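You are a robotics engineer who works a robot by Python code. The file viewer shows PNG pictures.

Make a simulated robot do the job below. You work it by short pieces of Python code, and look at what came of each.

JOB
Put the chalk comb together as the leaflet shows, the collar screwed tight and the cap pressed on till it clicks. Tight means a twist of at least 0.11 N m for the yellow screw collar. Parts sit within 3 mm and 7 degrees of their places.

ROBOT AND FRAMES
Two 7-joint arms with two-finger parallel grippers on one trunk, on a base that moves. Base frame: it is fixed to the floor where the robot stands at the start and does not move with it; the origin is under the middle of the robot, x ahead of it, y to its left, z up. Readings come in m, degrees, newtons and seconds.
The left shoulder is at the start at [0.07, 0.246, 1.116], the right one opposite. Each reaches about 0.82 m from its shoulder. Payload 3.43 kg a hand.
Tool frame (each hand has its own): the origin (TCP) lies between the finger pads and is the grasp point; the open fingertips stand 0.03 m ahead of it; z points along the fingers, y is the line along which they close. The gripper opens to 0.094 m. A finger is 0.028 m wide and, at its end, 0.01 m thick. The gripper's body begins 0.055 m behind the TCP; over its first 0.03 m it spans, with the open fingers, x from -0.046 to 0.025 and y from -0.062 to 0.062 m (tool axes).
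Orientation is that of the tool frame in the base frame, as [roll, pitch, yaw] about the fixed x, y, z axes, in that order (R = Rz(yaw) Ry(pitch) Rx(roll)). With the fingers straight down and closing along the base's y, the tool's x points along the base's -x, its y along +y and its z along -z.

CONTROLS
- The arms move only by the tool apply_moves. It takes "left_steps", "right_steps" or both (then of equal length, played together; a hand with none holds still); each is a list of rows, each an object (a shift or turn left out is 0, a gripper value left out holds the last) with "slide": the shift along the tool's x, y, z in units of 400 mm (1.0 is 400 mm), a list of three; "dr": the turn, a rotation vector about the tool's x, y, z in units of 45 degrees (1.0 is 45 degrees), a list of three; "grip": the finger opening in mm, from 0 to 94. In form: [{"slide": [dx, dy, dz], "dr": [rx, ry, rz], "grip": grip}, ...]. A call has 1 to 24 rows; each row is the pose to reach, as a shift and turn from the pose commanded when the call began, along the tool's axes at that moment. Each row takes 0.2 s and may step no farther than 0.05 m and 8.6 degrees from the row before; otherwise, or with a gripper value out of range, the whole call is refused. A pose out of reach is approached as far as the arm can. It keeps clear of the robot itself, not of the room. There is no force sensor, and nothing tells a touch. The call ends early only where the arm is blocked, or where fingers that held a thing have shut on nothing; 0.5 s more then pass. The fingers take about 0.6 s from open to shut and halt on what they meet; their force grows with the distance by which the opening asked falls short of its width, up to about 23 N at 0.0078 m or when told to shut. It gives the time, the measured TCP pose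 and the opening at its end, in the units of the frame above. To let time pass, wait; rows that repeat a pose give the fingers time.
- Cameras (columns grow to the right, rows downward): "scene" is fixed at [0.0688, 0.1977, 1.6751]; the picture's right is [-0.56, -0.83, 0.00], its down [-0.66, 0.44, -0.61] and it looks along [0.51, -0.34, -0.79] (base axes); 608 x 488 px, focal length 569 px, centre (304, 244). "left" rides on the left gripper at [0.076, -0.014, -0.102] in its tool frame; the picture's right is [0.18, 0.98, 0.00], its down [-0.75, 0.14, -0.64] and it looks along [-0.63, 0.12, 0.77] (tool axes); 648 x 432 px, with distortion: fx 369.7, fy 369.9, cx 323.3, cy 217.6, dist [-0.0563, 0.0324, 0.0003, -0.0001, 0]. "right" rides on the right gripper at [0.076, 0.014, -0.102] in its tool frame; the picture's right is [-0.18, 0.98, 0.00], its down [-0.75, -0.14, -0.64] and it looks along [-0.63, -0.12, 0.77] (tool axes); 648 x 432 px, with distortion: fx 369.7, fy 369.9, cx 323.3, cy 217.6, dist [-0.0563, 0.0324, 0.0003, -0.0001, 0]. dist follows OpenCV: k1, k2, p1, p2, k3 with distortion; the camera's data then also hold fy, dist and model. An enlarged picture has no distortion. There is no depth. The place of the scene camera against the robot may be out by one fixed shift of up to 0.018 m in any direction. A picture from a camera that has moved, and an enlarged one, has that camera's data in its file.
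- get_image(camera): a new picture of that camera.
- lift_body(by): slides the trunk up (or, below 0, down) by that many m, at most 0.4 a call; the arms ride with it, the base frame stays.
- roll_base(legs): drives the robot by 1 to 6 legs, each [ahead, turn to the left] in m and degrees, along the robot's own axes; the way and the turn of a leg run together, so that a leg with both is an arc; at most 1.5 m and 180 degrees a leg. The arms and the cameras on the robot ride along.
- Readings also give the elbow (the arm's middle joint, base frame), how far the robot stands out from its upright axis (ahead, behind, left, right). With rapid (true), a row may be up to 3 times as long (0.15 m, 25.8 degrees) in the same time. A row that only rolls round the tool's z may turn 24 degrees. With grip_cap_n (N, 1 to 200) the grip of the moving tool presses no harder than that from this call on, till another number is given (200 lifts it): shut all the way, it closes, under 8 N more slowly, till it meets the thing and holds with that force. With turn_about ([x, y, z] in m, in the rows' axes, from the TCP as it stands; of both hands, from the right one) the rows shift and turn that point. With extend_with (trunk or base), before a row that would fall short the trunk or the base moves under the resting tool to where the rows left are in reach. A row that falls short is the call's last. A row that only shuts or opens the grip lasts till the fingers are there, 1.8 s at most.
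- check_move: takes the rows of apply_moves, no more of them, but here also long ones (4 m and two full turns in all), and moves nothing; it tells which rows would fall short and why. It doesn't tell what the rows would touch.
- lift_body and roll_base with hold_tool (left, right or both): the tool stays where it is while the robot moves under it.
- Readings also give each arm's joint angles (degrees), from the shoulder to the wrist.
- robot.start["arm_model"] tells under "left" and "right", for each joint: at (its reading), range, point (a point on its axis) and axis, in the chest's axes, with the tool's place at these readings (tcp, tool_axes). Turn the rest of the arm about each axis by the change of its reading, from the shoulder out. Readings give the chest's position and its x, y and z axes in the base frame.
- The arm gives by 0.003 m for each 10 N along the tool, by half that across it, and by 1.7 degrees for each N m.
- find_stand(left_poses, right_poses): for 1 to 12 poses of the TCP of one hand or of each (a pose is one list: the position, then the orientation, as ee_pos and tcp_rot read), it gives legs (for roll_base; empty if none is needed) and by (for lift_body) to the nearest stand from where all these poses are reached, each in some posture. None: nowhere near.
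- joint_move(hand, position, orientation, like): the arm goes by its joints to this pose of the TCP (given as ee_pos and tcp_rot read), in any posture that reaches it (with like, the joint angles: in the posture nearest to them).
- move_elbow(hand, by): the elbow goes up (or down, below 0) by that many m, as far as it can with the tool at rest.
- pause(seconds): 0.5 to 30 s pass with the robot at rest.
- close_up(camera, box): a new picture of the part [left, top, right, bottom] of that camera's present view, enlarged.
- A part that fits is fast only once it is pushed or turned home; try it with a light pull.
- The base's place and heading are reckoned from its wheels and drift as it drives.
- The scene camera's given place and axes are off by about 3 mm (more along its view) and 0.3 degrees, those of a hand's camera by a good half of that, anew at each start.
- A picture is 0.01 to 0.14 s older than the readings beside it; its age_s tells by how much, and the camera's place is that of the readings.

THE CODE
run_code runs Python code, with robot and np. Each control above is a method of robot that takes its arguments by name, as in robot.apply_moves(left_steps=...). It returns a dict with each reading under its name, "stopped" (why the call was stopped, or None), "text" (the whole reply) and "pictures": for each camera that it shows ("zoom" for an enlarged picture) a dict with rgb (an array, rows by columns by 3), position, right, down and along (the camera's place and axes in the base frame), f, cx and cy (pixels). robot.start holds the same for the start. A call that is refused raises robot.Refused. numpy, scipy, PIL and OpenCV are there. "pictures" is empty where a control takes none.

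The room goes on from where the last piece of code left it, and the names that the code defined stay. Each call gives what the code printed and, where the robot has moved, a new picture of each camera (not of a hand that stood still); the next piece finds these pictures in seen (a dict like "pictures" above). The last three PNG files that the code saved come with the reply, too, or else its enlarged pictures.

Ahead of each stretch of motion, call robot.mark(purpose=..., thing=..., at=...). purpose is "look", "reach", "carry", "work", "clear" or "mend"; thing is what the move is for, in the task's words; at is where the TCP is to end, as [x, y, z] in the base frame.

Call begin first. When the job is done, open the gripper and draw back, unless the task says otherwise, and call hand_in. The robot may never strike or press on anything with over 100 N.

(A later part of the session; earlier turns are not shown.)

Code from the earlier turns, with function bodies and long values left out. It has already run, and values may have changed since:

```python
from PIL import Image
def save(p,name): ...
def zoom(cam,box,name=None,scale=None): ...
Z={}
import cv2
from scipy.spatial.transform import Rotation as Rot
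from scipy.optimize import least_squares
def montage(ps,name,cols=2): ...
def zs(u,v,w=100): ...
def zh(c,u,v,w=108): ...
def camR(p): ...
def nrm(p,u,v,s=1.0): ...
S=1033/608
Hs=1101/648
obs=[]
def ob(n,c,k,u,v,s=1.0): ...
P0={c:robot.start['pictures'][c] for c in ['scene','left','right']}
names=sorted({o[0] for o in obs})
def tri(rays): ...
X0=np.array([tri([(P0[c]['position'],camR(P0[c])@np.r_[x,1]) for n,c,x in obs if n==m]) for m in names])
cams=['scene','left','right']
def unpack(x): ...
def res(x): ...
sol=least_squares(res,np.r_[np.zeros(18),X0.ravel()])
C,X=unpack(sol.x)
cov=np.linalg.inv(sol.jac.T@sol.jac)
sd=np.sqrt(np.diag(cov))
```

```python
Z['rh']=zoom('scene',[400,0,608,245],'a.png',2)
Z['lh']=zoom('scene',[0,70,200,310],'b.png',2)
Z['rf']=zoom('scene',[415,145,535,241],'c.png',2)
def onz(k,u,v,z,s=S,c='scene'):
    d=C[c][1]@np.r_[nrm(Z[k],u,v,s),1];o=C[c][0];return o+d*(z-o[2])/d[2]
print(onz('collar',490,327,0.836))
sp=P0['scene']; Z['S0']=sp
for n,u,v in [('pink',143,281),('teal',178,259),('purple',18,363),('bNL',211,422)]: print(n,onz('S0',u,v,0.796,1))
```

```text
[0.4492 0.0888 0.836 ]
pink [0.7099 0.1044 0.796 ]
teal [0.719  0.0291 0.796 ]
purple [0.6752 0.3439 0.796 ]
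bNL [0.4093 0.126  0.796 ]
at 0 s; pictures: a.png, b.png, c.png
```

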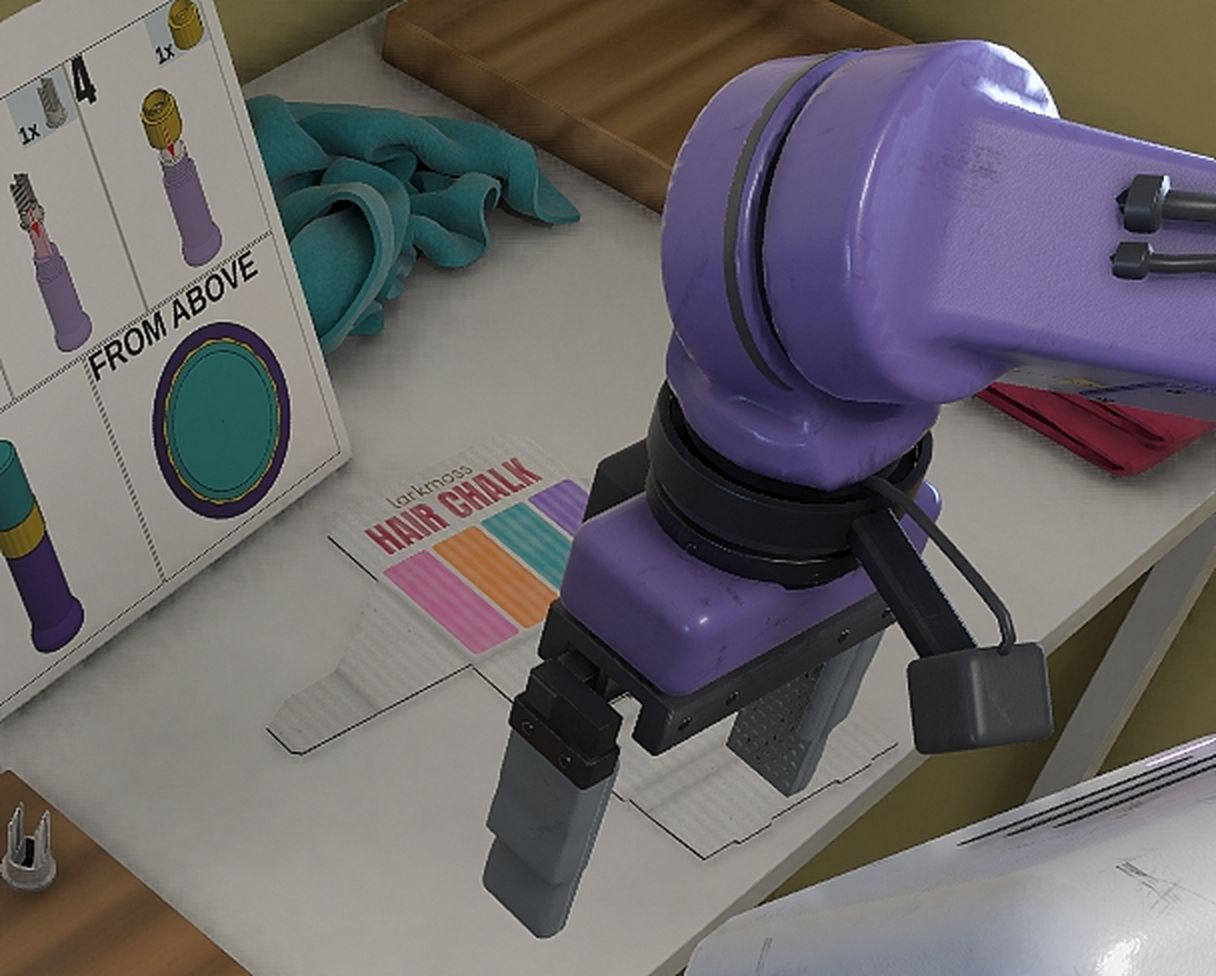

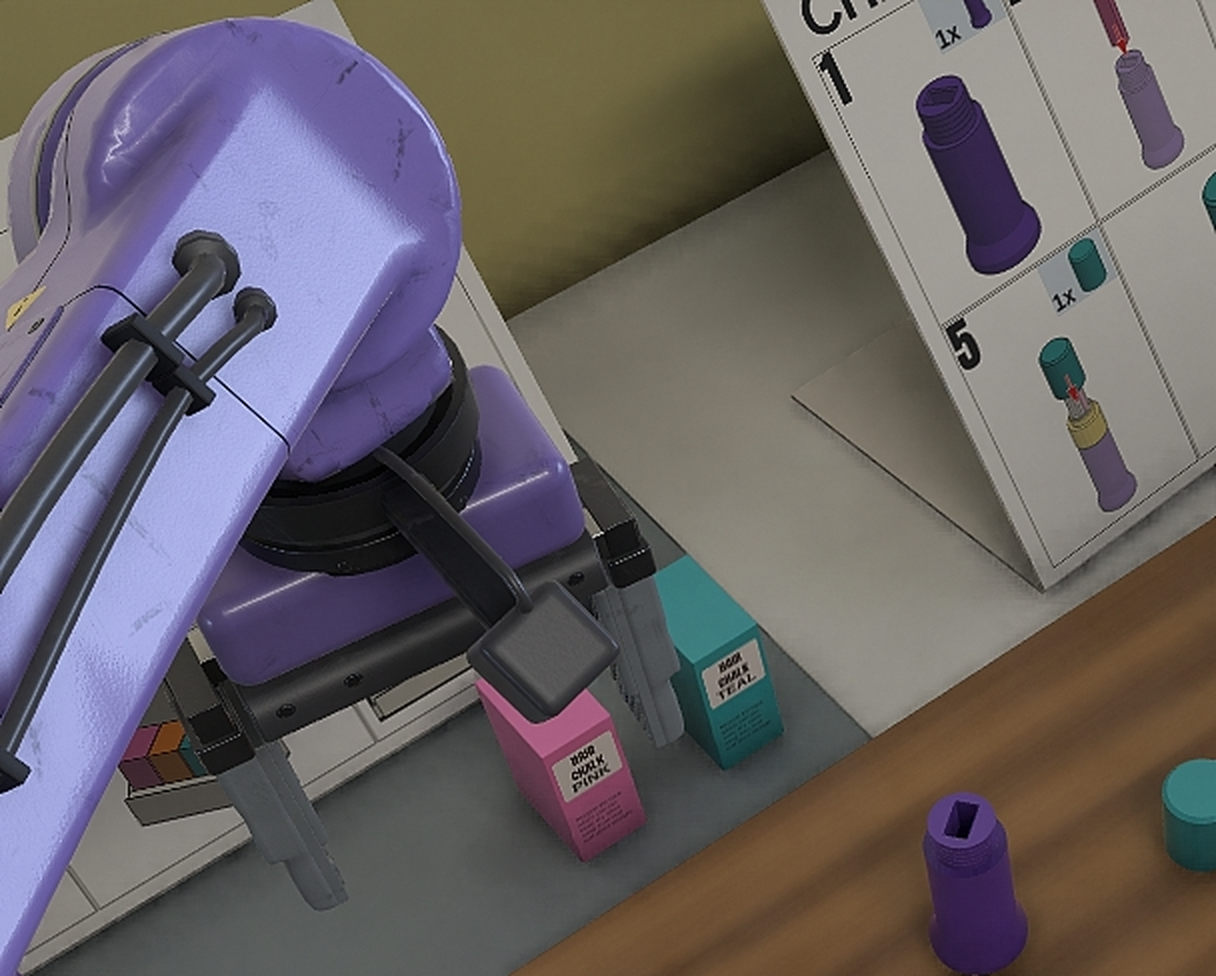

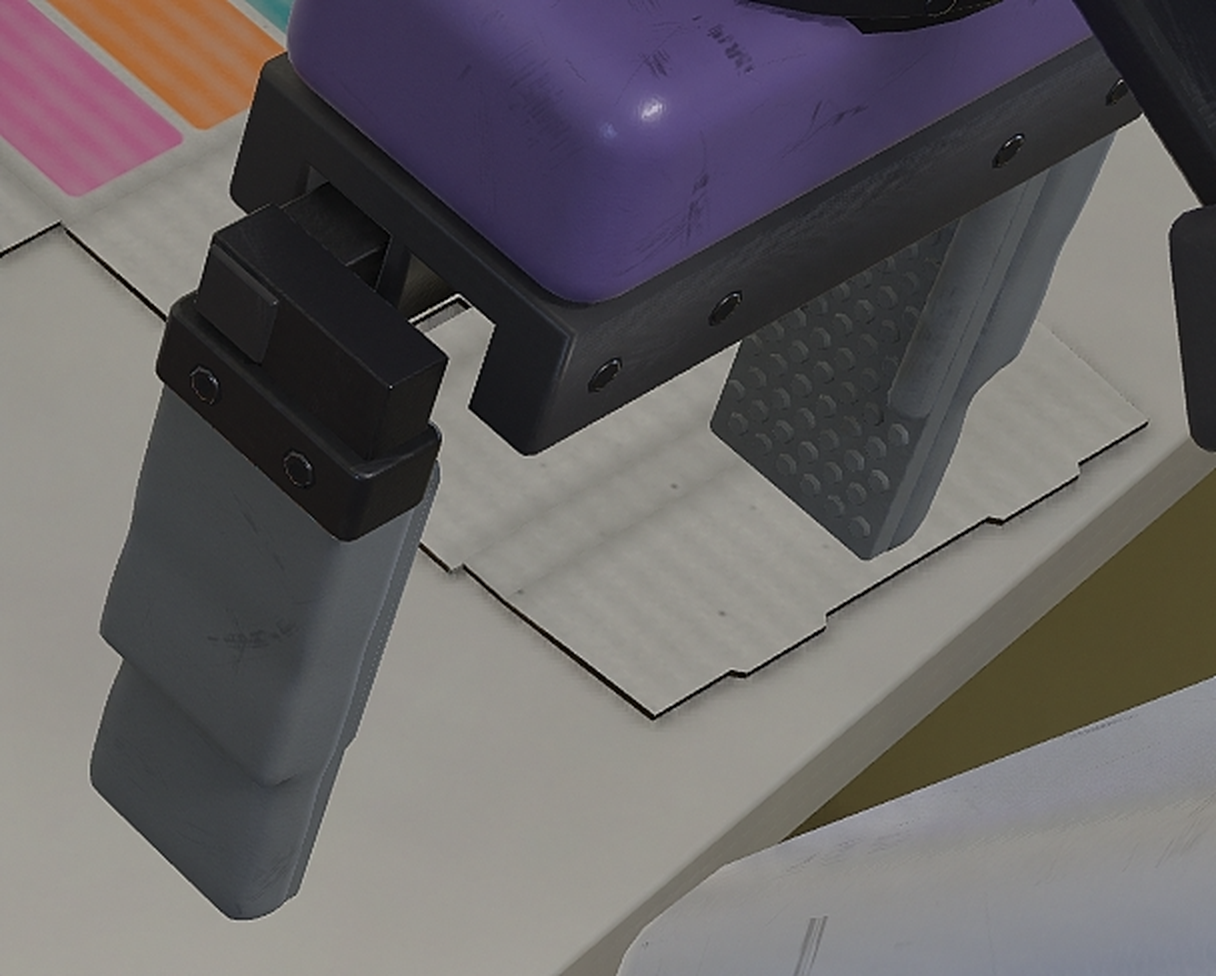

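```python
AM=robot.start['arm_model']; CH=np.array(robot.start['chest position'])
def fk(h,q,ch=None,allp=False):
    m=AM[h];ch=CH if ch is None else ch
    R=np.eye(3);t=np.zeros(3);pts=[];ax=[]
    for i in range(7):
        a=np.array(m['axis'][i]);a=a/np.linalg.norm(a);p=np.array(m['point'][i])
        pts.append(R@p+t+ch);ax.append(R@a)
        Ri=cv2.Rodrigues(a*np.radians(q[i]-m['at'][i]))[0]
        t=t+R@(p-Ri@p);R=R@Ri
    T=np.array(m['tool_axes']).T;U,_,Vt=np.linalg.svd(T);T=U@Vt
    pos=R@np.array(m['tcp'])+t+ch
    return (pos,R@T,np.array(pts),np.array(ax)) if allp else (pos,R@T)
def ik(h,p,R,q0,it=60,ch=None,k0=0.02):
    q=np.array(q0,float);rg=np.array(AM[h]['range']);mid=rg.mean(1);half=(rg[:,1]-rg[:,0])/2
    for k in range(it):
        pos,T,pts,ax=fk(h,q,ch,True)
        e=np.r_[p-pos,0.3*cv2.Rodrigues(R@T.T)[0].ravel()]
        if np.linalg.norm(e)<1e-5: break
        J=np.vstack([np.cross(ax,pos-pts).T,0.3*ax.T])
        W=np.diag(np.clip(1-((q-mid)/half)**8,0.02,1))
        Ji=W@J.T@np.linalg.inv(J@W@J.T+1e-5*np.eye(6))
        dq=Ji@e
        if k<2: dq+=(np.eye(7)-Ji@J)@(-k0*((q-mid)/half)**3)
        n=np.abs(dq).max()
        if n>0.2: dq*=0.2/n
        q=np.clip(q+np.degrees(dq),rg[:,0],rg[:,1])
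    return q,np.linalg.norm(e)
def rpy2R(r): return Rot.from_euler('xyz',r,degrees=True).as_matrix()
def R2rpy(R): return Rot.from_matrix(R).as_euler('xyz',degrees=True)
def Rz(a): return Rot.from_euler('z',a,degrees=True).as_matrix()
def Ry(a): return Rot.from_euler('y',a,degrees=True).as_matrix()
def toolR(azx,tilt=0):
    # azx: azimuth of tool x (camera side) with fingers down; tilt>0: fingers swing toward that azimuth (camera goes up)
    return Rz(azx)@np.diag([1.,-1,-1])@Ry(tilt)
st=robot.start
def pose(h,r=None):
    r=r or st; return np.array(r[h+'_ee_pos'],float),rpy2R(r[h+'_tcp_rot'])
def track(h,q,wps,n=25,ch=None):
    p,R=fk(h,q,ch)
    for nm,p1,R1 in wps:
        rv=Rot.from_matrix(R1@R.T).as_rotvec();em=0
        for s in np.linspace(0,1,n+1)[1:]:
            q,e=ik(h,p+(p1-p)*s,Rot.from_rotvec(rv*s).as_matrix()@R,q,ch=ch);em=max(em,e)
        pts=fk(h,q,ch,True)[2]
        print(' ',nm,q.round(0),'err %.4f/%.4f'%(e,em),'elbow',pts[3].round(3),'wrist',pts[5].round(3));p,R=p1,R1
    return q
qR=np.array(st['right_joint angles']);qL=np.array(st['left_joint angles'])
chalk=np.array([0.4988,-0.2249,0.814]);top=np.array([0.5694,-0.0217,0.8945])
def at(g,R,d=0.02): return g-R[:,2]*d
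for h,q0 in [('right',qR),('left',qL)]:
  for az,t in [(96.5,45),(96.5,60),(96.5,20),(-83.5,-45),(-83.5,-20),(-83.5,45),(96.5,-45)]:
    R1=toolR(az,t);t2=t-90*np.sign(t);R2=toolR(az+37,t2)
    print(h,az,t)
    track(h,q0,[('pick',at(chalk,R1),R1),('ins',at(top+[0,0,0.045],R2),R2)])
for az in (-60,-75,-90,-100):
    R1=toolR(az,78);print('hold',az);track('left',qL,[('hold',at(top-[0,0,0.04],R1,0.012),R1)])
```

```text
right 96.5 45
  pick [105.  55.  43.  89.  -6. -63.  93.] err 0.0000/0.0000 elbow [ 0.251 -0.473  1.143] wrist [ 0.516 -0.372  0.963]
  ins [132. -21.  36.  79. -44. -81. 146.] err 0.0000/0.0000 elbow [ 0.283 -0.125  1.273] wrist [0.467 0.086 1.088]
right 96.5 60
  pick [ 97.  54.  45.  80.  15. -73.  81.] err 0.0000/0.0000 elbow [ 0.257 -0.47   1.118] wrist [ 0.519 -0.406  0.919]
  ins [135. -19.  32.  78. -28. -70. 128.] err 0.0000/0.0000 elbow [ 0.278 -0.137  1.288] wrist [0.497 0.054 1.121]
right 96.5 20
  pick [116.  48.  38.  99. -37. -56. 123.] err 0.0000/0.0000 elbow [ 0.266 -0.45   1.188] wrist [ 0.507 -0.296  1.011]
  ins [ 118.  -23.   41.   76.  -60. -112.  172.] err 0.0070/0.0070 elbow [ 0.309 -0.116  1.218] wrist [0.438 0.118 1.014]
right -83.5 -45
  pick [ 93.  60.  61.  89. -18. -67. -78.] err 0.0000/0.0000 elbow [ 0.236 -0.486  1.111] wrist [ 0.516 -0.372  0.963]
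  ins [122. -12.  48.  79. -55. -95. -25.] err 0.0000/0.0000 elbow [ 0.316 -0.167  1.249] wrist [0.467 0.086 1.088]
right -83.5 -20
  pick [ 99.  57.  62.  99. -50. -69. -46.] err 0.0000/0.0000 elbow [ 0.249 -0.476  1.131] wrist [ 0.507 -0.296  1.011]
  ins [ 113.  -19.   47.   76.  -64. -121.   -3.] err 0.0000/0.0000 elbow [ 0.324 -0.132  1.202] wrist [0.434 0.121 1.011]
right -83.5 45
  pick [ 100.   20.   52.   94.  -61. -119.   17.] err 0.0000/0.0000 elbow [ 0.349 -0.323  1.148] wrist [ 0.482 -0.077  0.962]
  ins [  87.    7.   90.   35.   -5. -124.  -60.] err 0.0000/0.0000 elbow [ 0.361 -0.255  1.103] wrist [ 0.672 -0.129  1.088]
right 96.5 -45
  pick [123. -15.  15.  94. -38. -71. 169.] err 0.0000/0.0000 elbow [ 0.318 -0.162  1.243] wrist [ 0.482 -0.077  0.962]
  ins [  96.    5.   63.   35.   18. -117.  110.] err 0.0000/0.0000 elbow [ 0.361 -0.248  1.133] wrist [ 0.672 -0.129  1.088]
left 96.5 45
  pick [  76.  -23.   47.    4.   -3. -162.   48.] err 0.3576/0.3576 elbow [0.316 0.113 1.035] wrist [ 0.619 -0.013  0.966]
  ins [  80.   35.   97.  105. -102.  -61.   46.] err 0.0000/0.3462 elbow [0.321 0.388 1.075] wrist [0.467 0.086 1.088]
left 96.5 60
  pick [  91.  -20.   57.   18.   -9. -162.   56.] err 0.4127/0.4127 elbow [0.334 0.124 1.106] wrist [ 0.622 -0.045  1.073]
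  ins [ 84.  27.  97.  95. -83. -79.  45.] err 0.0000/0.3912 elbow [0.341 0.35  1.094] wrist [0.497 0.054 1.121]
left 96.5 20
  pick [  76.  -22.   97.   21.  -73. -127.   24.] err 0.2963/0.2963 elbow [0.321 0.111 1.058] wrist [ 0.582 -0.093  1.004]
  ins [  62.   42.  103.  112. -145.  -34.   54.] err 0.0000/0.2782 elbow [0.279 0.419 1.012] wrist [0.434 0.121 1.011]
left -83.5 -45
  pick [  82.  -23.    4.    9.   21. -135.  172.] err 0.3519/0.3519 elbow [0.328 0.131 1.048] wrist [ 0.629 -0.002  0.978]
  ins [137.   5.  30. 105.  -4.   1. 148.] err 0.0000/0.3411 elbow [0.286 0.258 1.312] wrist [0.467 0.086 1.088]
left -83.5 -20
  pick [  81.  -23.   33.    7.   -7. -118.  172.] err 0.2659/0.2659 elbow [0.323 0.118 1.05 ] wrist [ 0.623 -0.02   0.99 ]
  ins [121.  22.  37. 112. -37.  36. 140.] err 0.0000/0.2413 elbow [0.317 0.338 1.24 ] wrist [0.434 0.121 1.011]
left -83.5 45
  pick [102. -13.  44.  70.   5. -18. 116.] err 0.0000/0.0000 elbow [0.346 0.162 1.155] wrist [ 0.482 -0.077  0.963]
  ins [  97.  -23.  -29.   16.   84. -157.  172.] err 0.2752/0.2752 elbow [0.343 0.146 1.126] wrist [0.663 0.046 1.11 ]
left 96.5 -45
  pick [ 82.  -0.  74.  70. -67. -33. -15.] err 0.0000/0.0000 elbow [0.355 0.216 1.066] wrist [ 0.482 -0.077  0.962]
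  ins [  98.  -23.   68.    2.   10. -164.   67.] err 0.1551/0.1551 elbow [0.325 0.107 1.143] wrist [ 0.635 -0.011  1.195]
hold -60
  hold [58. 39. 94. 95. 16. -3. 49.] err 0.0000/0.0000 elbow [0.277 0.407 0.99 ] wrist [0.471 0.149 0.897]
hold -75
  hold [ 78.  35.  71.  84.  31. -30.  58.] err 0.0000/0.0000 elbow [0.316 0.387 1.053] wrist [0.518 0.169 0.897]
hold -90
  hold [ 84.  25.  60.  68.  36. -56.  72.] err 0.0000/0.0000 elbow [0.339 0.346 1.072] wrist [0.569 0.176 0.897]
hold -100
  hold [ 83.  18.  58.  55.  39. -75.  81.] err 0.0000/0.0000 elbow [0.349 0.311 1.066] wrist [0.604 0.173 0.897]
at 0 s; pictures: none, as the robot has not moved
```

```python
def rad(k,pts,c,z,s=S,cam='scene'): return np.array([np.linalg.norm(onz(k,u,v,z,s,cam)[:2]-c) for u,v in pts])
def fitc(k,pts,z,s=S,cam='scene'):
    P=np.array([onz(k,u,v,z,s,cam)[:2] for u,v in pts])
    r=least_squares(lambda x:np.linalg.norm(P-x[:2],axis=1)-x[2],np.r_[P.mean(0),0.01],x_scale=1e-3,gtol=1e-14);return r.x
def fitz(k,pts,c,z0,s=S,cam='scene'):
    r=least_squares(lambda x:1e3*(rad(k,pts,c,x[0],s,cam)-x[1]),[z0,0.015],x_scale=1e-3);return r.x
b=fitc('body',[(351,210),(584,197),(470,108),(465,297)],0.8945);print('body top',b)
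print('shoulder',fitz('body',[(335,290),(622,275),(478,398),(600,210)],b[:2],0.88))
print('foot',fitz('body',[(520,728),(400,680),(650,668),(360,600)],b[:2],0.81))
c=fitc('collar',[(313,340),(667,315),(497,163),(482,492)],0.835);print('collar top',c,fitc('collar',[(338,340),(643,315),(497,185),(482,468)],0.835))
print('sh',fitz('collar',[(259,398),(528,141),(474,595),(742,335)],c[:2],0.83),'bot',fitz('collar',[(510,705),(761,524),(355,650),(668,655),(313,587)],c[:2],0.81))
c=fitc('cap',[(329,288),(685,288),(507,140),(507,434)],0.8448);print('cap top',c)
print('ch',fitz('cap',[(305,302),(709,302),(507,468)],c[:2],0.84),'bot',fitz('cap',[(507,711),(314,555),(705,555)],c[:2],0.81))
cc=np.mean([X[t] for t in ['t1','t2','t3','t4']],0);print('comb',cc)
print('flange top',fitz('comb',[(369,532),(658,532),(513,644)],cc[:2],0.81),'bot',fitz('comb',[(513,664),(370,555),(657,555)],cc[:2],0.81),'hub top',fitz('comb',[(399,458),(631,458),(513,546),(513,368)],cc[:2],0.82))
for z in (0.8205,): print([onz('comb',u,v,z) for u,v in [(501,375),(528,537),(417,502)]])
print('chalk bottom',[onz('chalk',314,652,z) for z in (0.806,0.808)],X['c3'])
print('inner hole',[onz('Lbody',u,v,0.8935,Hs,'left') for u,v in [(359,416),(443,506),(326,606),(243,518)]])
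```

```text
body top [ 0.5695 -0.0218  0.0137]
shoulder [0.8781 0.0172]
foot [0.8091 0.0214]
collar top [0.4497 0.0886 0.0132] [0.4497 0.0886 0.0114]
sh [0.8278 0.0183] bot [0.8071 0.0185]
cap top [ 0.5578 -0.13    0.0153]
ch [0.8426 0.0173] bot [0.8048 0.0173]
comb [ 0.6546 -0.2272  0.8478]
flange top [0.8102 0.0137] bot [0.8071 0.0136] hub top [0.8213 0.0109]
[array([ 0.6642, -0.2322,  0.8205]), array([ 0.6463, -0.2231,  0.8205]), array([ 0.6557, -0.2168,  0.8205])]
chalk bottom [array([ 0.4933, -0.201 ,  0.806 ]), array([ 0.4923, -0.2001,  0.808 ])] [ 0.4922 -0.2005  0.8217]
inner hole [array([ 0.561 , -0.019 ,  0.8935]), array([ 0.5673, -0.0129,  0.8935]), array([ 0.578 , -0.0243,  0.8935]), array([ 0.5716, -0.0303,  0.8935])]
at 0 s; pictures: none, as the robot has not moved
```

```python
cmd={h:pose(h,robot.start) for h in ('left','right')}
gr={'left':94.,'right':94.}
def ss(s): s=np.clip(s,0,1); return s*s*(3-2*s)
def ease(s,a=0.25):
    s=float(np.clip(s,0,1));v=1/(1-a)
    return v*s*s/(2*a) if s<a else (1-v*(1-s)**2/(2*a) if s>1-a else v*(s-a/2))
def slerp(R0,R1,s): return Rot.from_rotvec(Rot.from_matrix(R1@R0.T).as_rotvec()*s).as_matrix()@R0
def bez(P,s):
    P=[np.array(p,float) for p in P]
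    while len(P)>1: P=[a+(b-a)*s for a,b in zip(P,P[1:])]
    return P[0]
def path(h,p1,R1=None,n=10,via=(),g=None,rs=(0,1),frm=None,Rf=None):
    p0,R0=frm or cmd[h];R1=R0 if R1 is None else R1;out=[]
    for i in range(1,n+1):
        t=i/n;s=ease(t);u=ease((t-rs[0])/(rs[1]-rs[0]),0.15)
        out.append((bez([p0,*via,p1],s),Rf(u) if Rf else slerp(R0,R1,u),g))
    return out
def rows(h,P):
    p0,R0=cmd[h];o=[]
    for p,R,g in P:
        d={'slide':[float(x) for x in R0.T@(p-p0)/0.4],'dr':[float(x) for x in Rot.from_matrix(R0.T@R).as_rotvec(degrees=True)/45]}
        if g is not None: d['grip']=float(g)
        o.append(d)
    return o
def steps(h,P):
    Q=[cmd[h]]+[(p,R) for p,R,g in P]
    return max(np.linalg.norm(a[0]-b[0]) for a,b in zip(Q,Q[1:])),max(np.degrees(Rot.from_matrix(a[1].T@b[1]).magnitude()) for a,b in zip(Q,Q[1:]))
def check(h,P):
    print('max step',steps(h,P));print(robot.check_move(**{h+'_steps':rows(h,P)})['text'])
LOG=[]
def run(h,P,**kw):
    global st
    st=robot.apply_moves(**{h+'_steps':rows(h,P)},**kw)
    cmd[h]=(np.array(P[-1][0]),P[-1][1]);p,R=pose(h)
    LOG.append((h,cmd[h],{k:v for k,v in st.items() if k!='pictures'}))
    print(h,'t',st['time'],'stopped',st['stopped'],'pos',p,'err mm',((p-cmd[h][0])*1e3).round(1),'deg',Rot.from_matrix(R@cmd[h][1].T).as_rotvec(degrees=True).round(2),'w',st[h+'_gripper_width'],'q',st[h+'_joint angles'],'chest',st['chest position'])
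    if st['stopped']: print(st['text'])
    return st
RLh=toolR(-97,78);gL=np.array([0.5695,-0.0218,0.852])
pre=at(gL,RLh,0.06)
PL=path('left',pre,RLh,n=20,via=[pre-RLh[:,2]*0.07+[0,0,0.02]],g=70,rs=(0,0.9))
check('left',PL)
track('left',qL,[(str(i),p,R) for i,(p,R,g) in enumerate(PL) if i%2],n=4);
```

```text
max step (np.float64(0.02709889505035925), np.float64(7.115155704811572))
every row is in reach
  1 [ 141.   23.   47.   82.   -6. -103.   73.] err 0.0000/0.0000 elbow [0.257 0.34  1.319] wrist [0.534 0.151 1.308]
  3 [ 135.   23.   46.   78.    0. -101.   76.] err 0.0000/0.0000 elbow [0.279 0.341 1.295] wrist [0.566 0.17  1.267]
  5 [126.  23.  46.  73.   6. -97.  77.] err 0.0000/0.0000 elbow [0.304 0.341 1.261] wrist [0.597 0.188 1.205]
  7 [117.  23.  46.  68.  12. -94.  79.] err 0.0000/0.0000 elbow [0.324 0.341 1.222] wrist [0.619 0.205 1.141]
  9 [108.  23.  48.  63.  18. -91.  80.] err 0.0000/0.0000 elbow [0.337 0.341 1.184] wrist [0.632 0.219 1.079]
  11 [100.  24.  50.  59.  25. -88.  81.] err 0.0000/0.0000 elbow [0.343 0.341 1.147] wrist [0.633 0.229 1.021]
  13 [ 93.  24.  52.  58.  31. -84.  82.] err 0.0000/0.0000 elbow [0.344 0.343 1.115] wrist [0.625 0.234 0.968]
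  15 [ 88.  25.  55.  59.  37. -78.  81.] err 0.0000/0.0000 elbow [0.341 0.348 1.09 ] wrist [0.609 0.231 0.924]
  17 [ 86.  25.  56.  60.  39. -75.  80.] err 0.0000/0.0000 elbow [0.34  0.348 1.079] wrist [0.6   0.225 0.906]
  19 [ 85.  25.  56.  60.  39. -74.  80.] err 0.0000/0.0000 elbow [0.341 0.345 1.078] wrist [0.599 0.221 0.904]
at 0 s; pictures: scene
```

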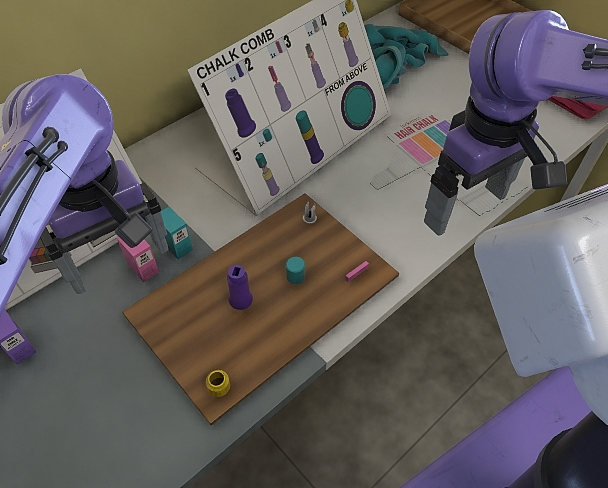

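```python
Z['lf']=zoom('scene',[20,190,180,300])
Z['r5']=zh('right',630,185)
robot.mark(purpose='reach',thing='purple body of the chalk comb',at=[float(x) for x in at(gL,RLh,0.01)])
run('left',PL);
print(st['text'])
```

```text
left t 4.5 stopped None pos [0.5781 0.0357 0.8651] err mm [ 1.4 -0.8  0.6] deg [-0.  -0.  -0.2] w 0.0701 q [85.8, 24.1, 54.8, 58.9, 41.1, -75.2, 79.8] chest [0.0002, -0.0007, 1.1166]
time: 4.5
left_ee_pos: [0.5781, 0.0357, 0.8651]
left_tcp_rot: [-180.0, -78.0, -97.2]
left_gripper_width: 0.0701
left_joint angles: [85.8, 24.1, 54.8, 58.9, 41.1, -75.2, 79.8]
left_elbow: [0.3438, 0.3448, 1.0792]
right_ee_pos: [0.3452, -0.2461, 1.1495]
right_tcp_rot: [179.8, 0.1, -179.9]
right_gripper_width: 0.0937
right_joint angles: [166.9, 61.3, 48.5, 122.4, -5.5, -123.1, 94.3]
right_elbow: [0.1246, -0.4873, 1.268]
left joints allow a turn about the tool's z of: [290.0, -100.0]
trunk travel left (down, up): [-0.696, 0.144]
robot x, y, heading: [0.0026, -0.0049, -0.3]
stands out: [0.653, 0.272, 0.421, 0.566]
chest position: [0.0002, -0.0007, 1.1166]
chest axes: [[1.0, 0.0, -0.0002], [0.0, 1.0, 0.0001], [0.0002, -0.0001, 1.0]]
at 4 s; pictures: scene, left, 033_zoom.png, 034_zoom.png
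```

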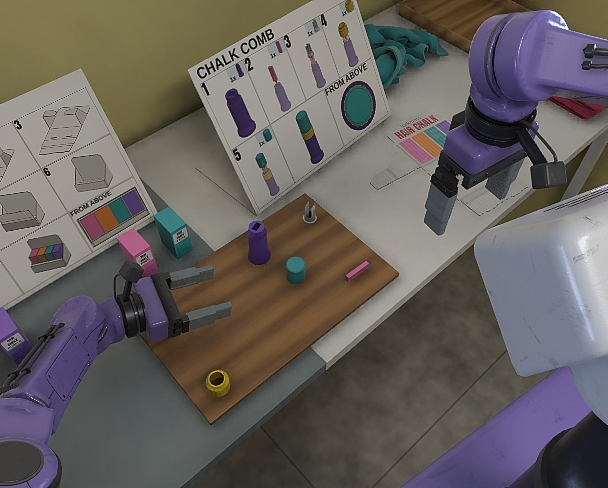

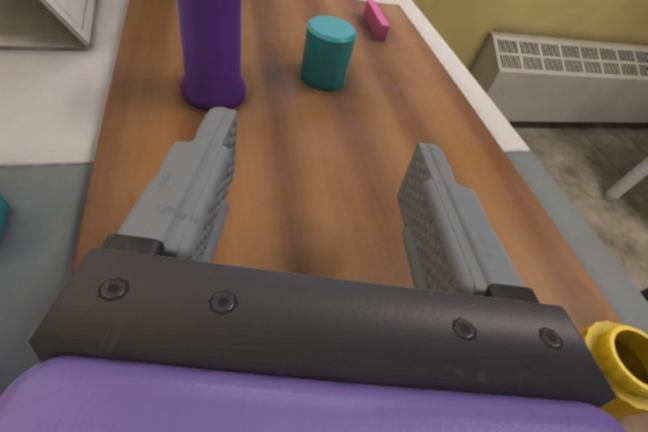

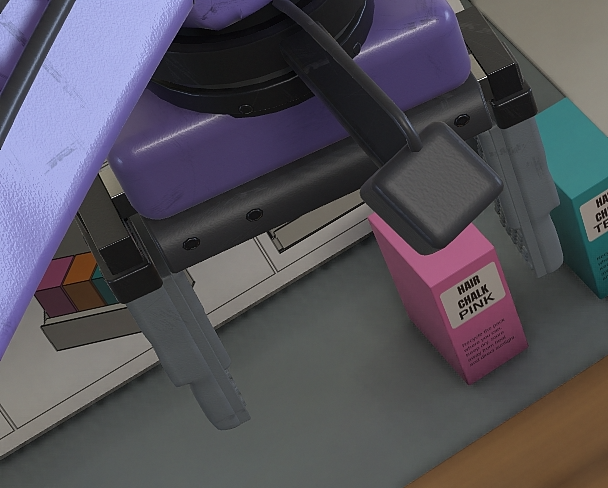

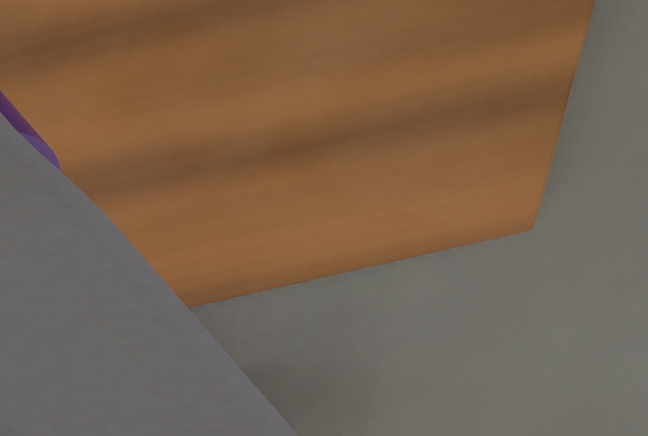

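```python
ST1=st
Z['body2']=zoom('scene',[224,214,294,270],'a.png',1.7)
Z['L2body']=zoom('left',[125,0,305,120],'b.png',1.7)
Z['L2cap']=zoom('left',[280,0,424,96],'c.png',1.7)
for k in ['body2','L2body']: print(k,{a:b for a,b in Z[k].items() if a!='rgb'})
```

```text
body2 {'position': array([0.0688, 0.1977, 1.6751]), 'right': array([-0.556 , -0.8312,  0.    ]), 'down': array([-0.6595,  0.4411, -0.6087]), 'along': array([ 0.506 , -0.3384, -0.7934]), 'f': 4944.9, 'cx': 694.9, 'cy': 261.4, 'age_s': 0.029}
L2body {'position': array([0.6036, 0.1179, 0.9598]), 'right': array([-0.98  ,  0.0852,  0.1801]), 'down': array([-0.0412,  0.7978, -0.6014]), 'along': array([-0.195 , -0.5967, -0.7784]), 'f': 1292.5, 'cx': 710.9, 'cy': 778.7, 'age_s': 0.028}
at 4 s; pictures: a.png, b.png, c.png
```

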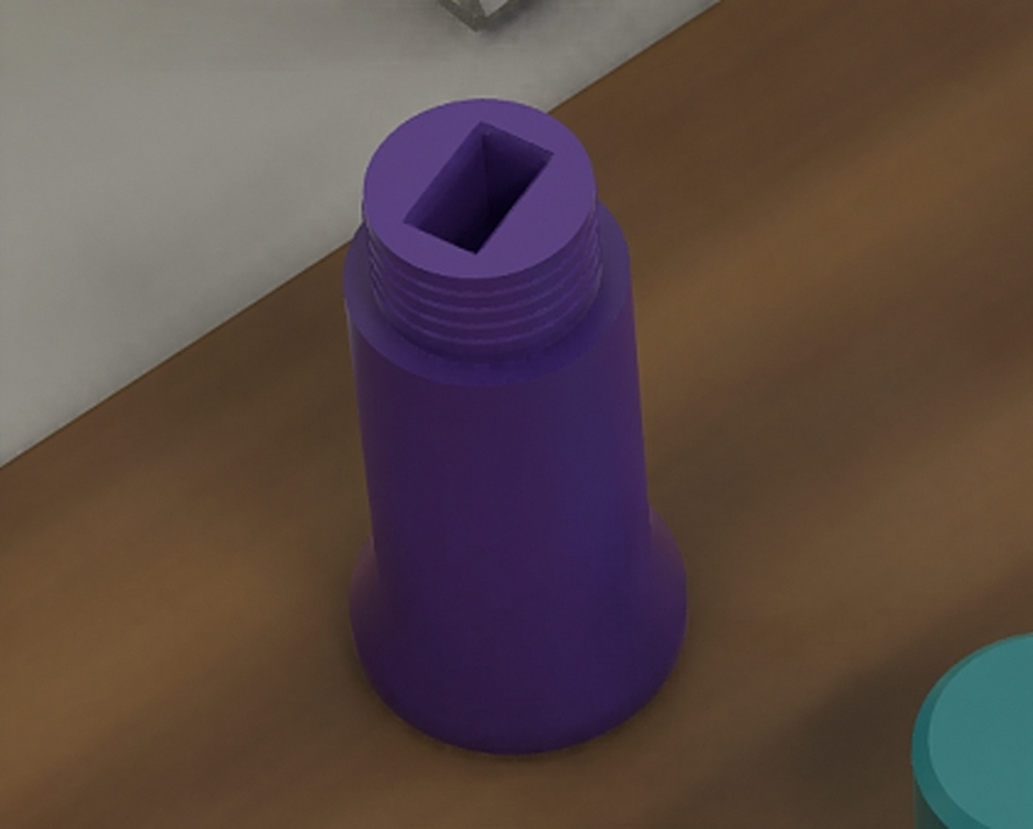

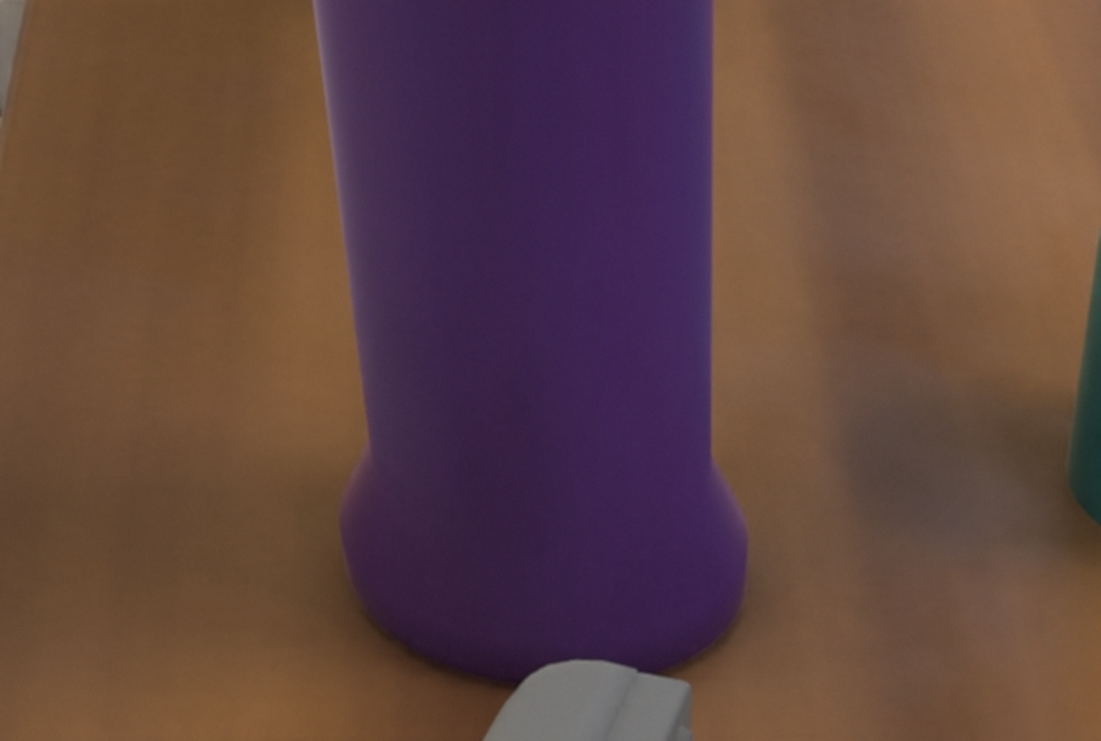

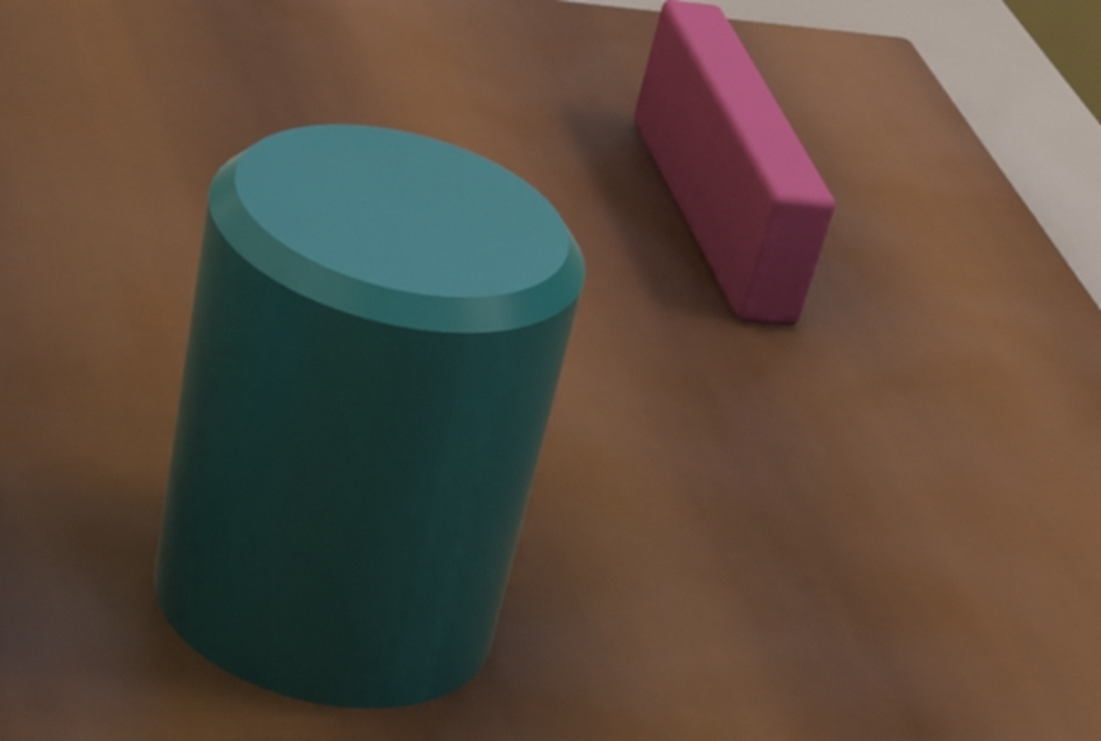

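```python
Z['Lf1']=zh('left',225,135);Z['Lf2']=zh('left',420,170);Z['Lleaf']=zh('left',70,36);Z['Ltab']=zh('left',510,150)
montage([Z['Lf1'],Z['Lf2'],Z['Lleaf'],Z['Ltab']],'a.png')
Z['Rf1']=zh('right',195,178);Z['Rf2']=zh('right',455,135,120);Z['Rs1']=zh('right',543,295);Z['Rs2']=zh('right',427,310);Z['Rs3']=zh('right',173,337);Z['Rs4']=zh('right',82,346)
montage([Z[k] for k in ['Rf1','Rf2','Rs1','Rs2','Rs3','Rs4']],'b.png')
Z['slf']=zoom('scene',[145,258,245,338],'c.png',2)
```

```text
a.png 648 436
b.png 648 436
at 4 s; pictures: a.png, b.png, c.png
```

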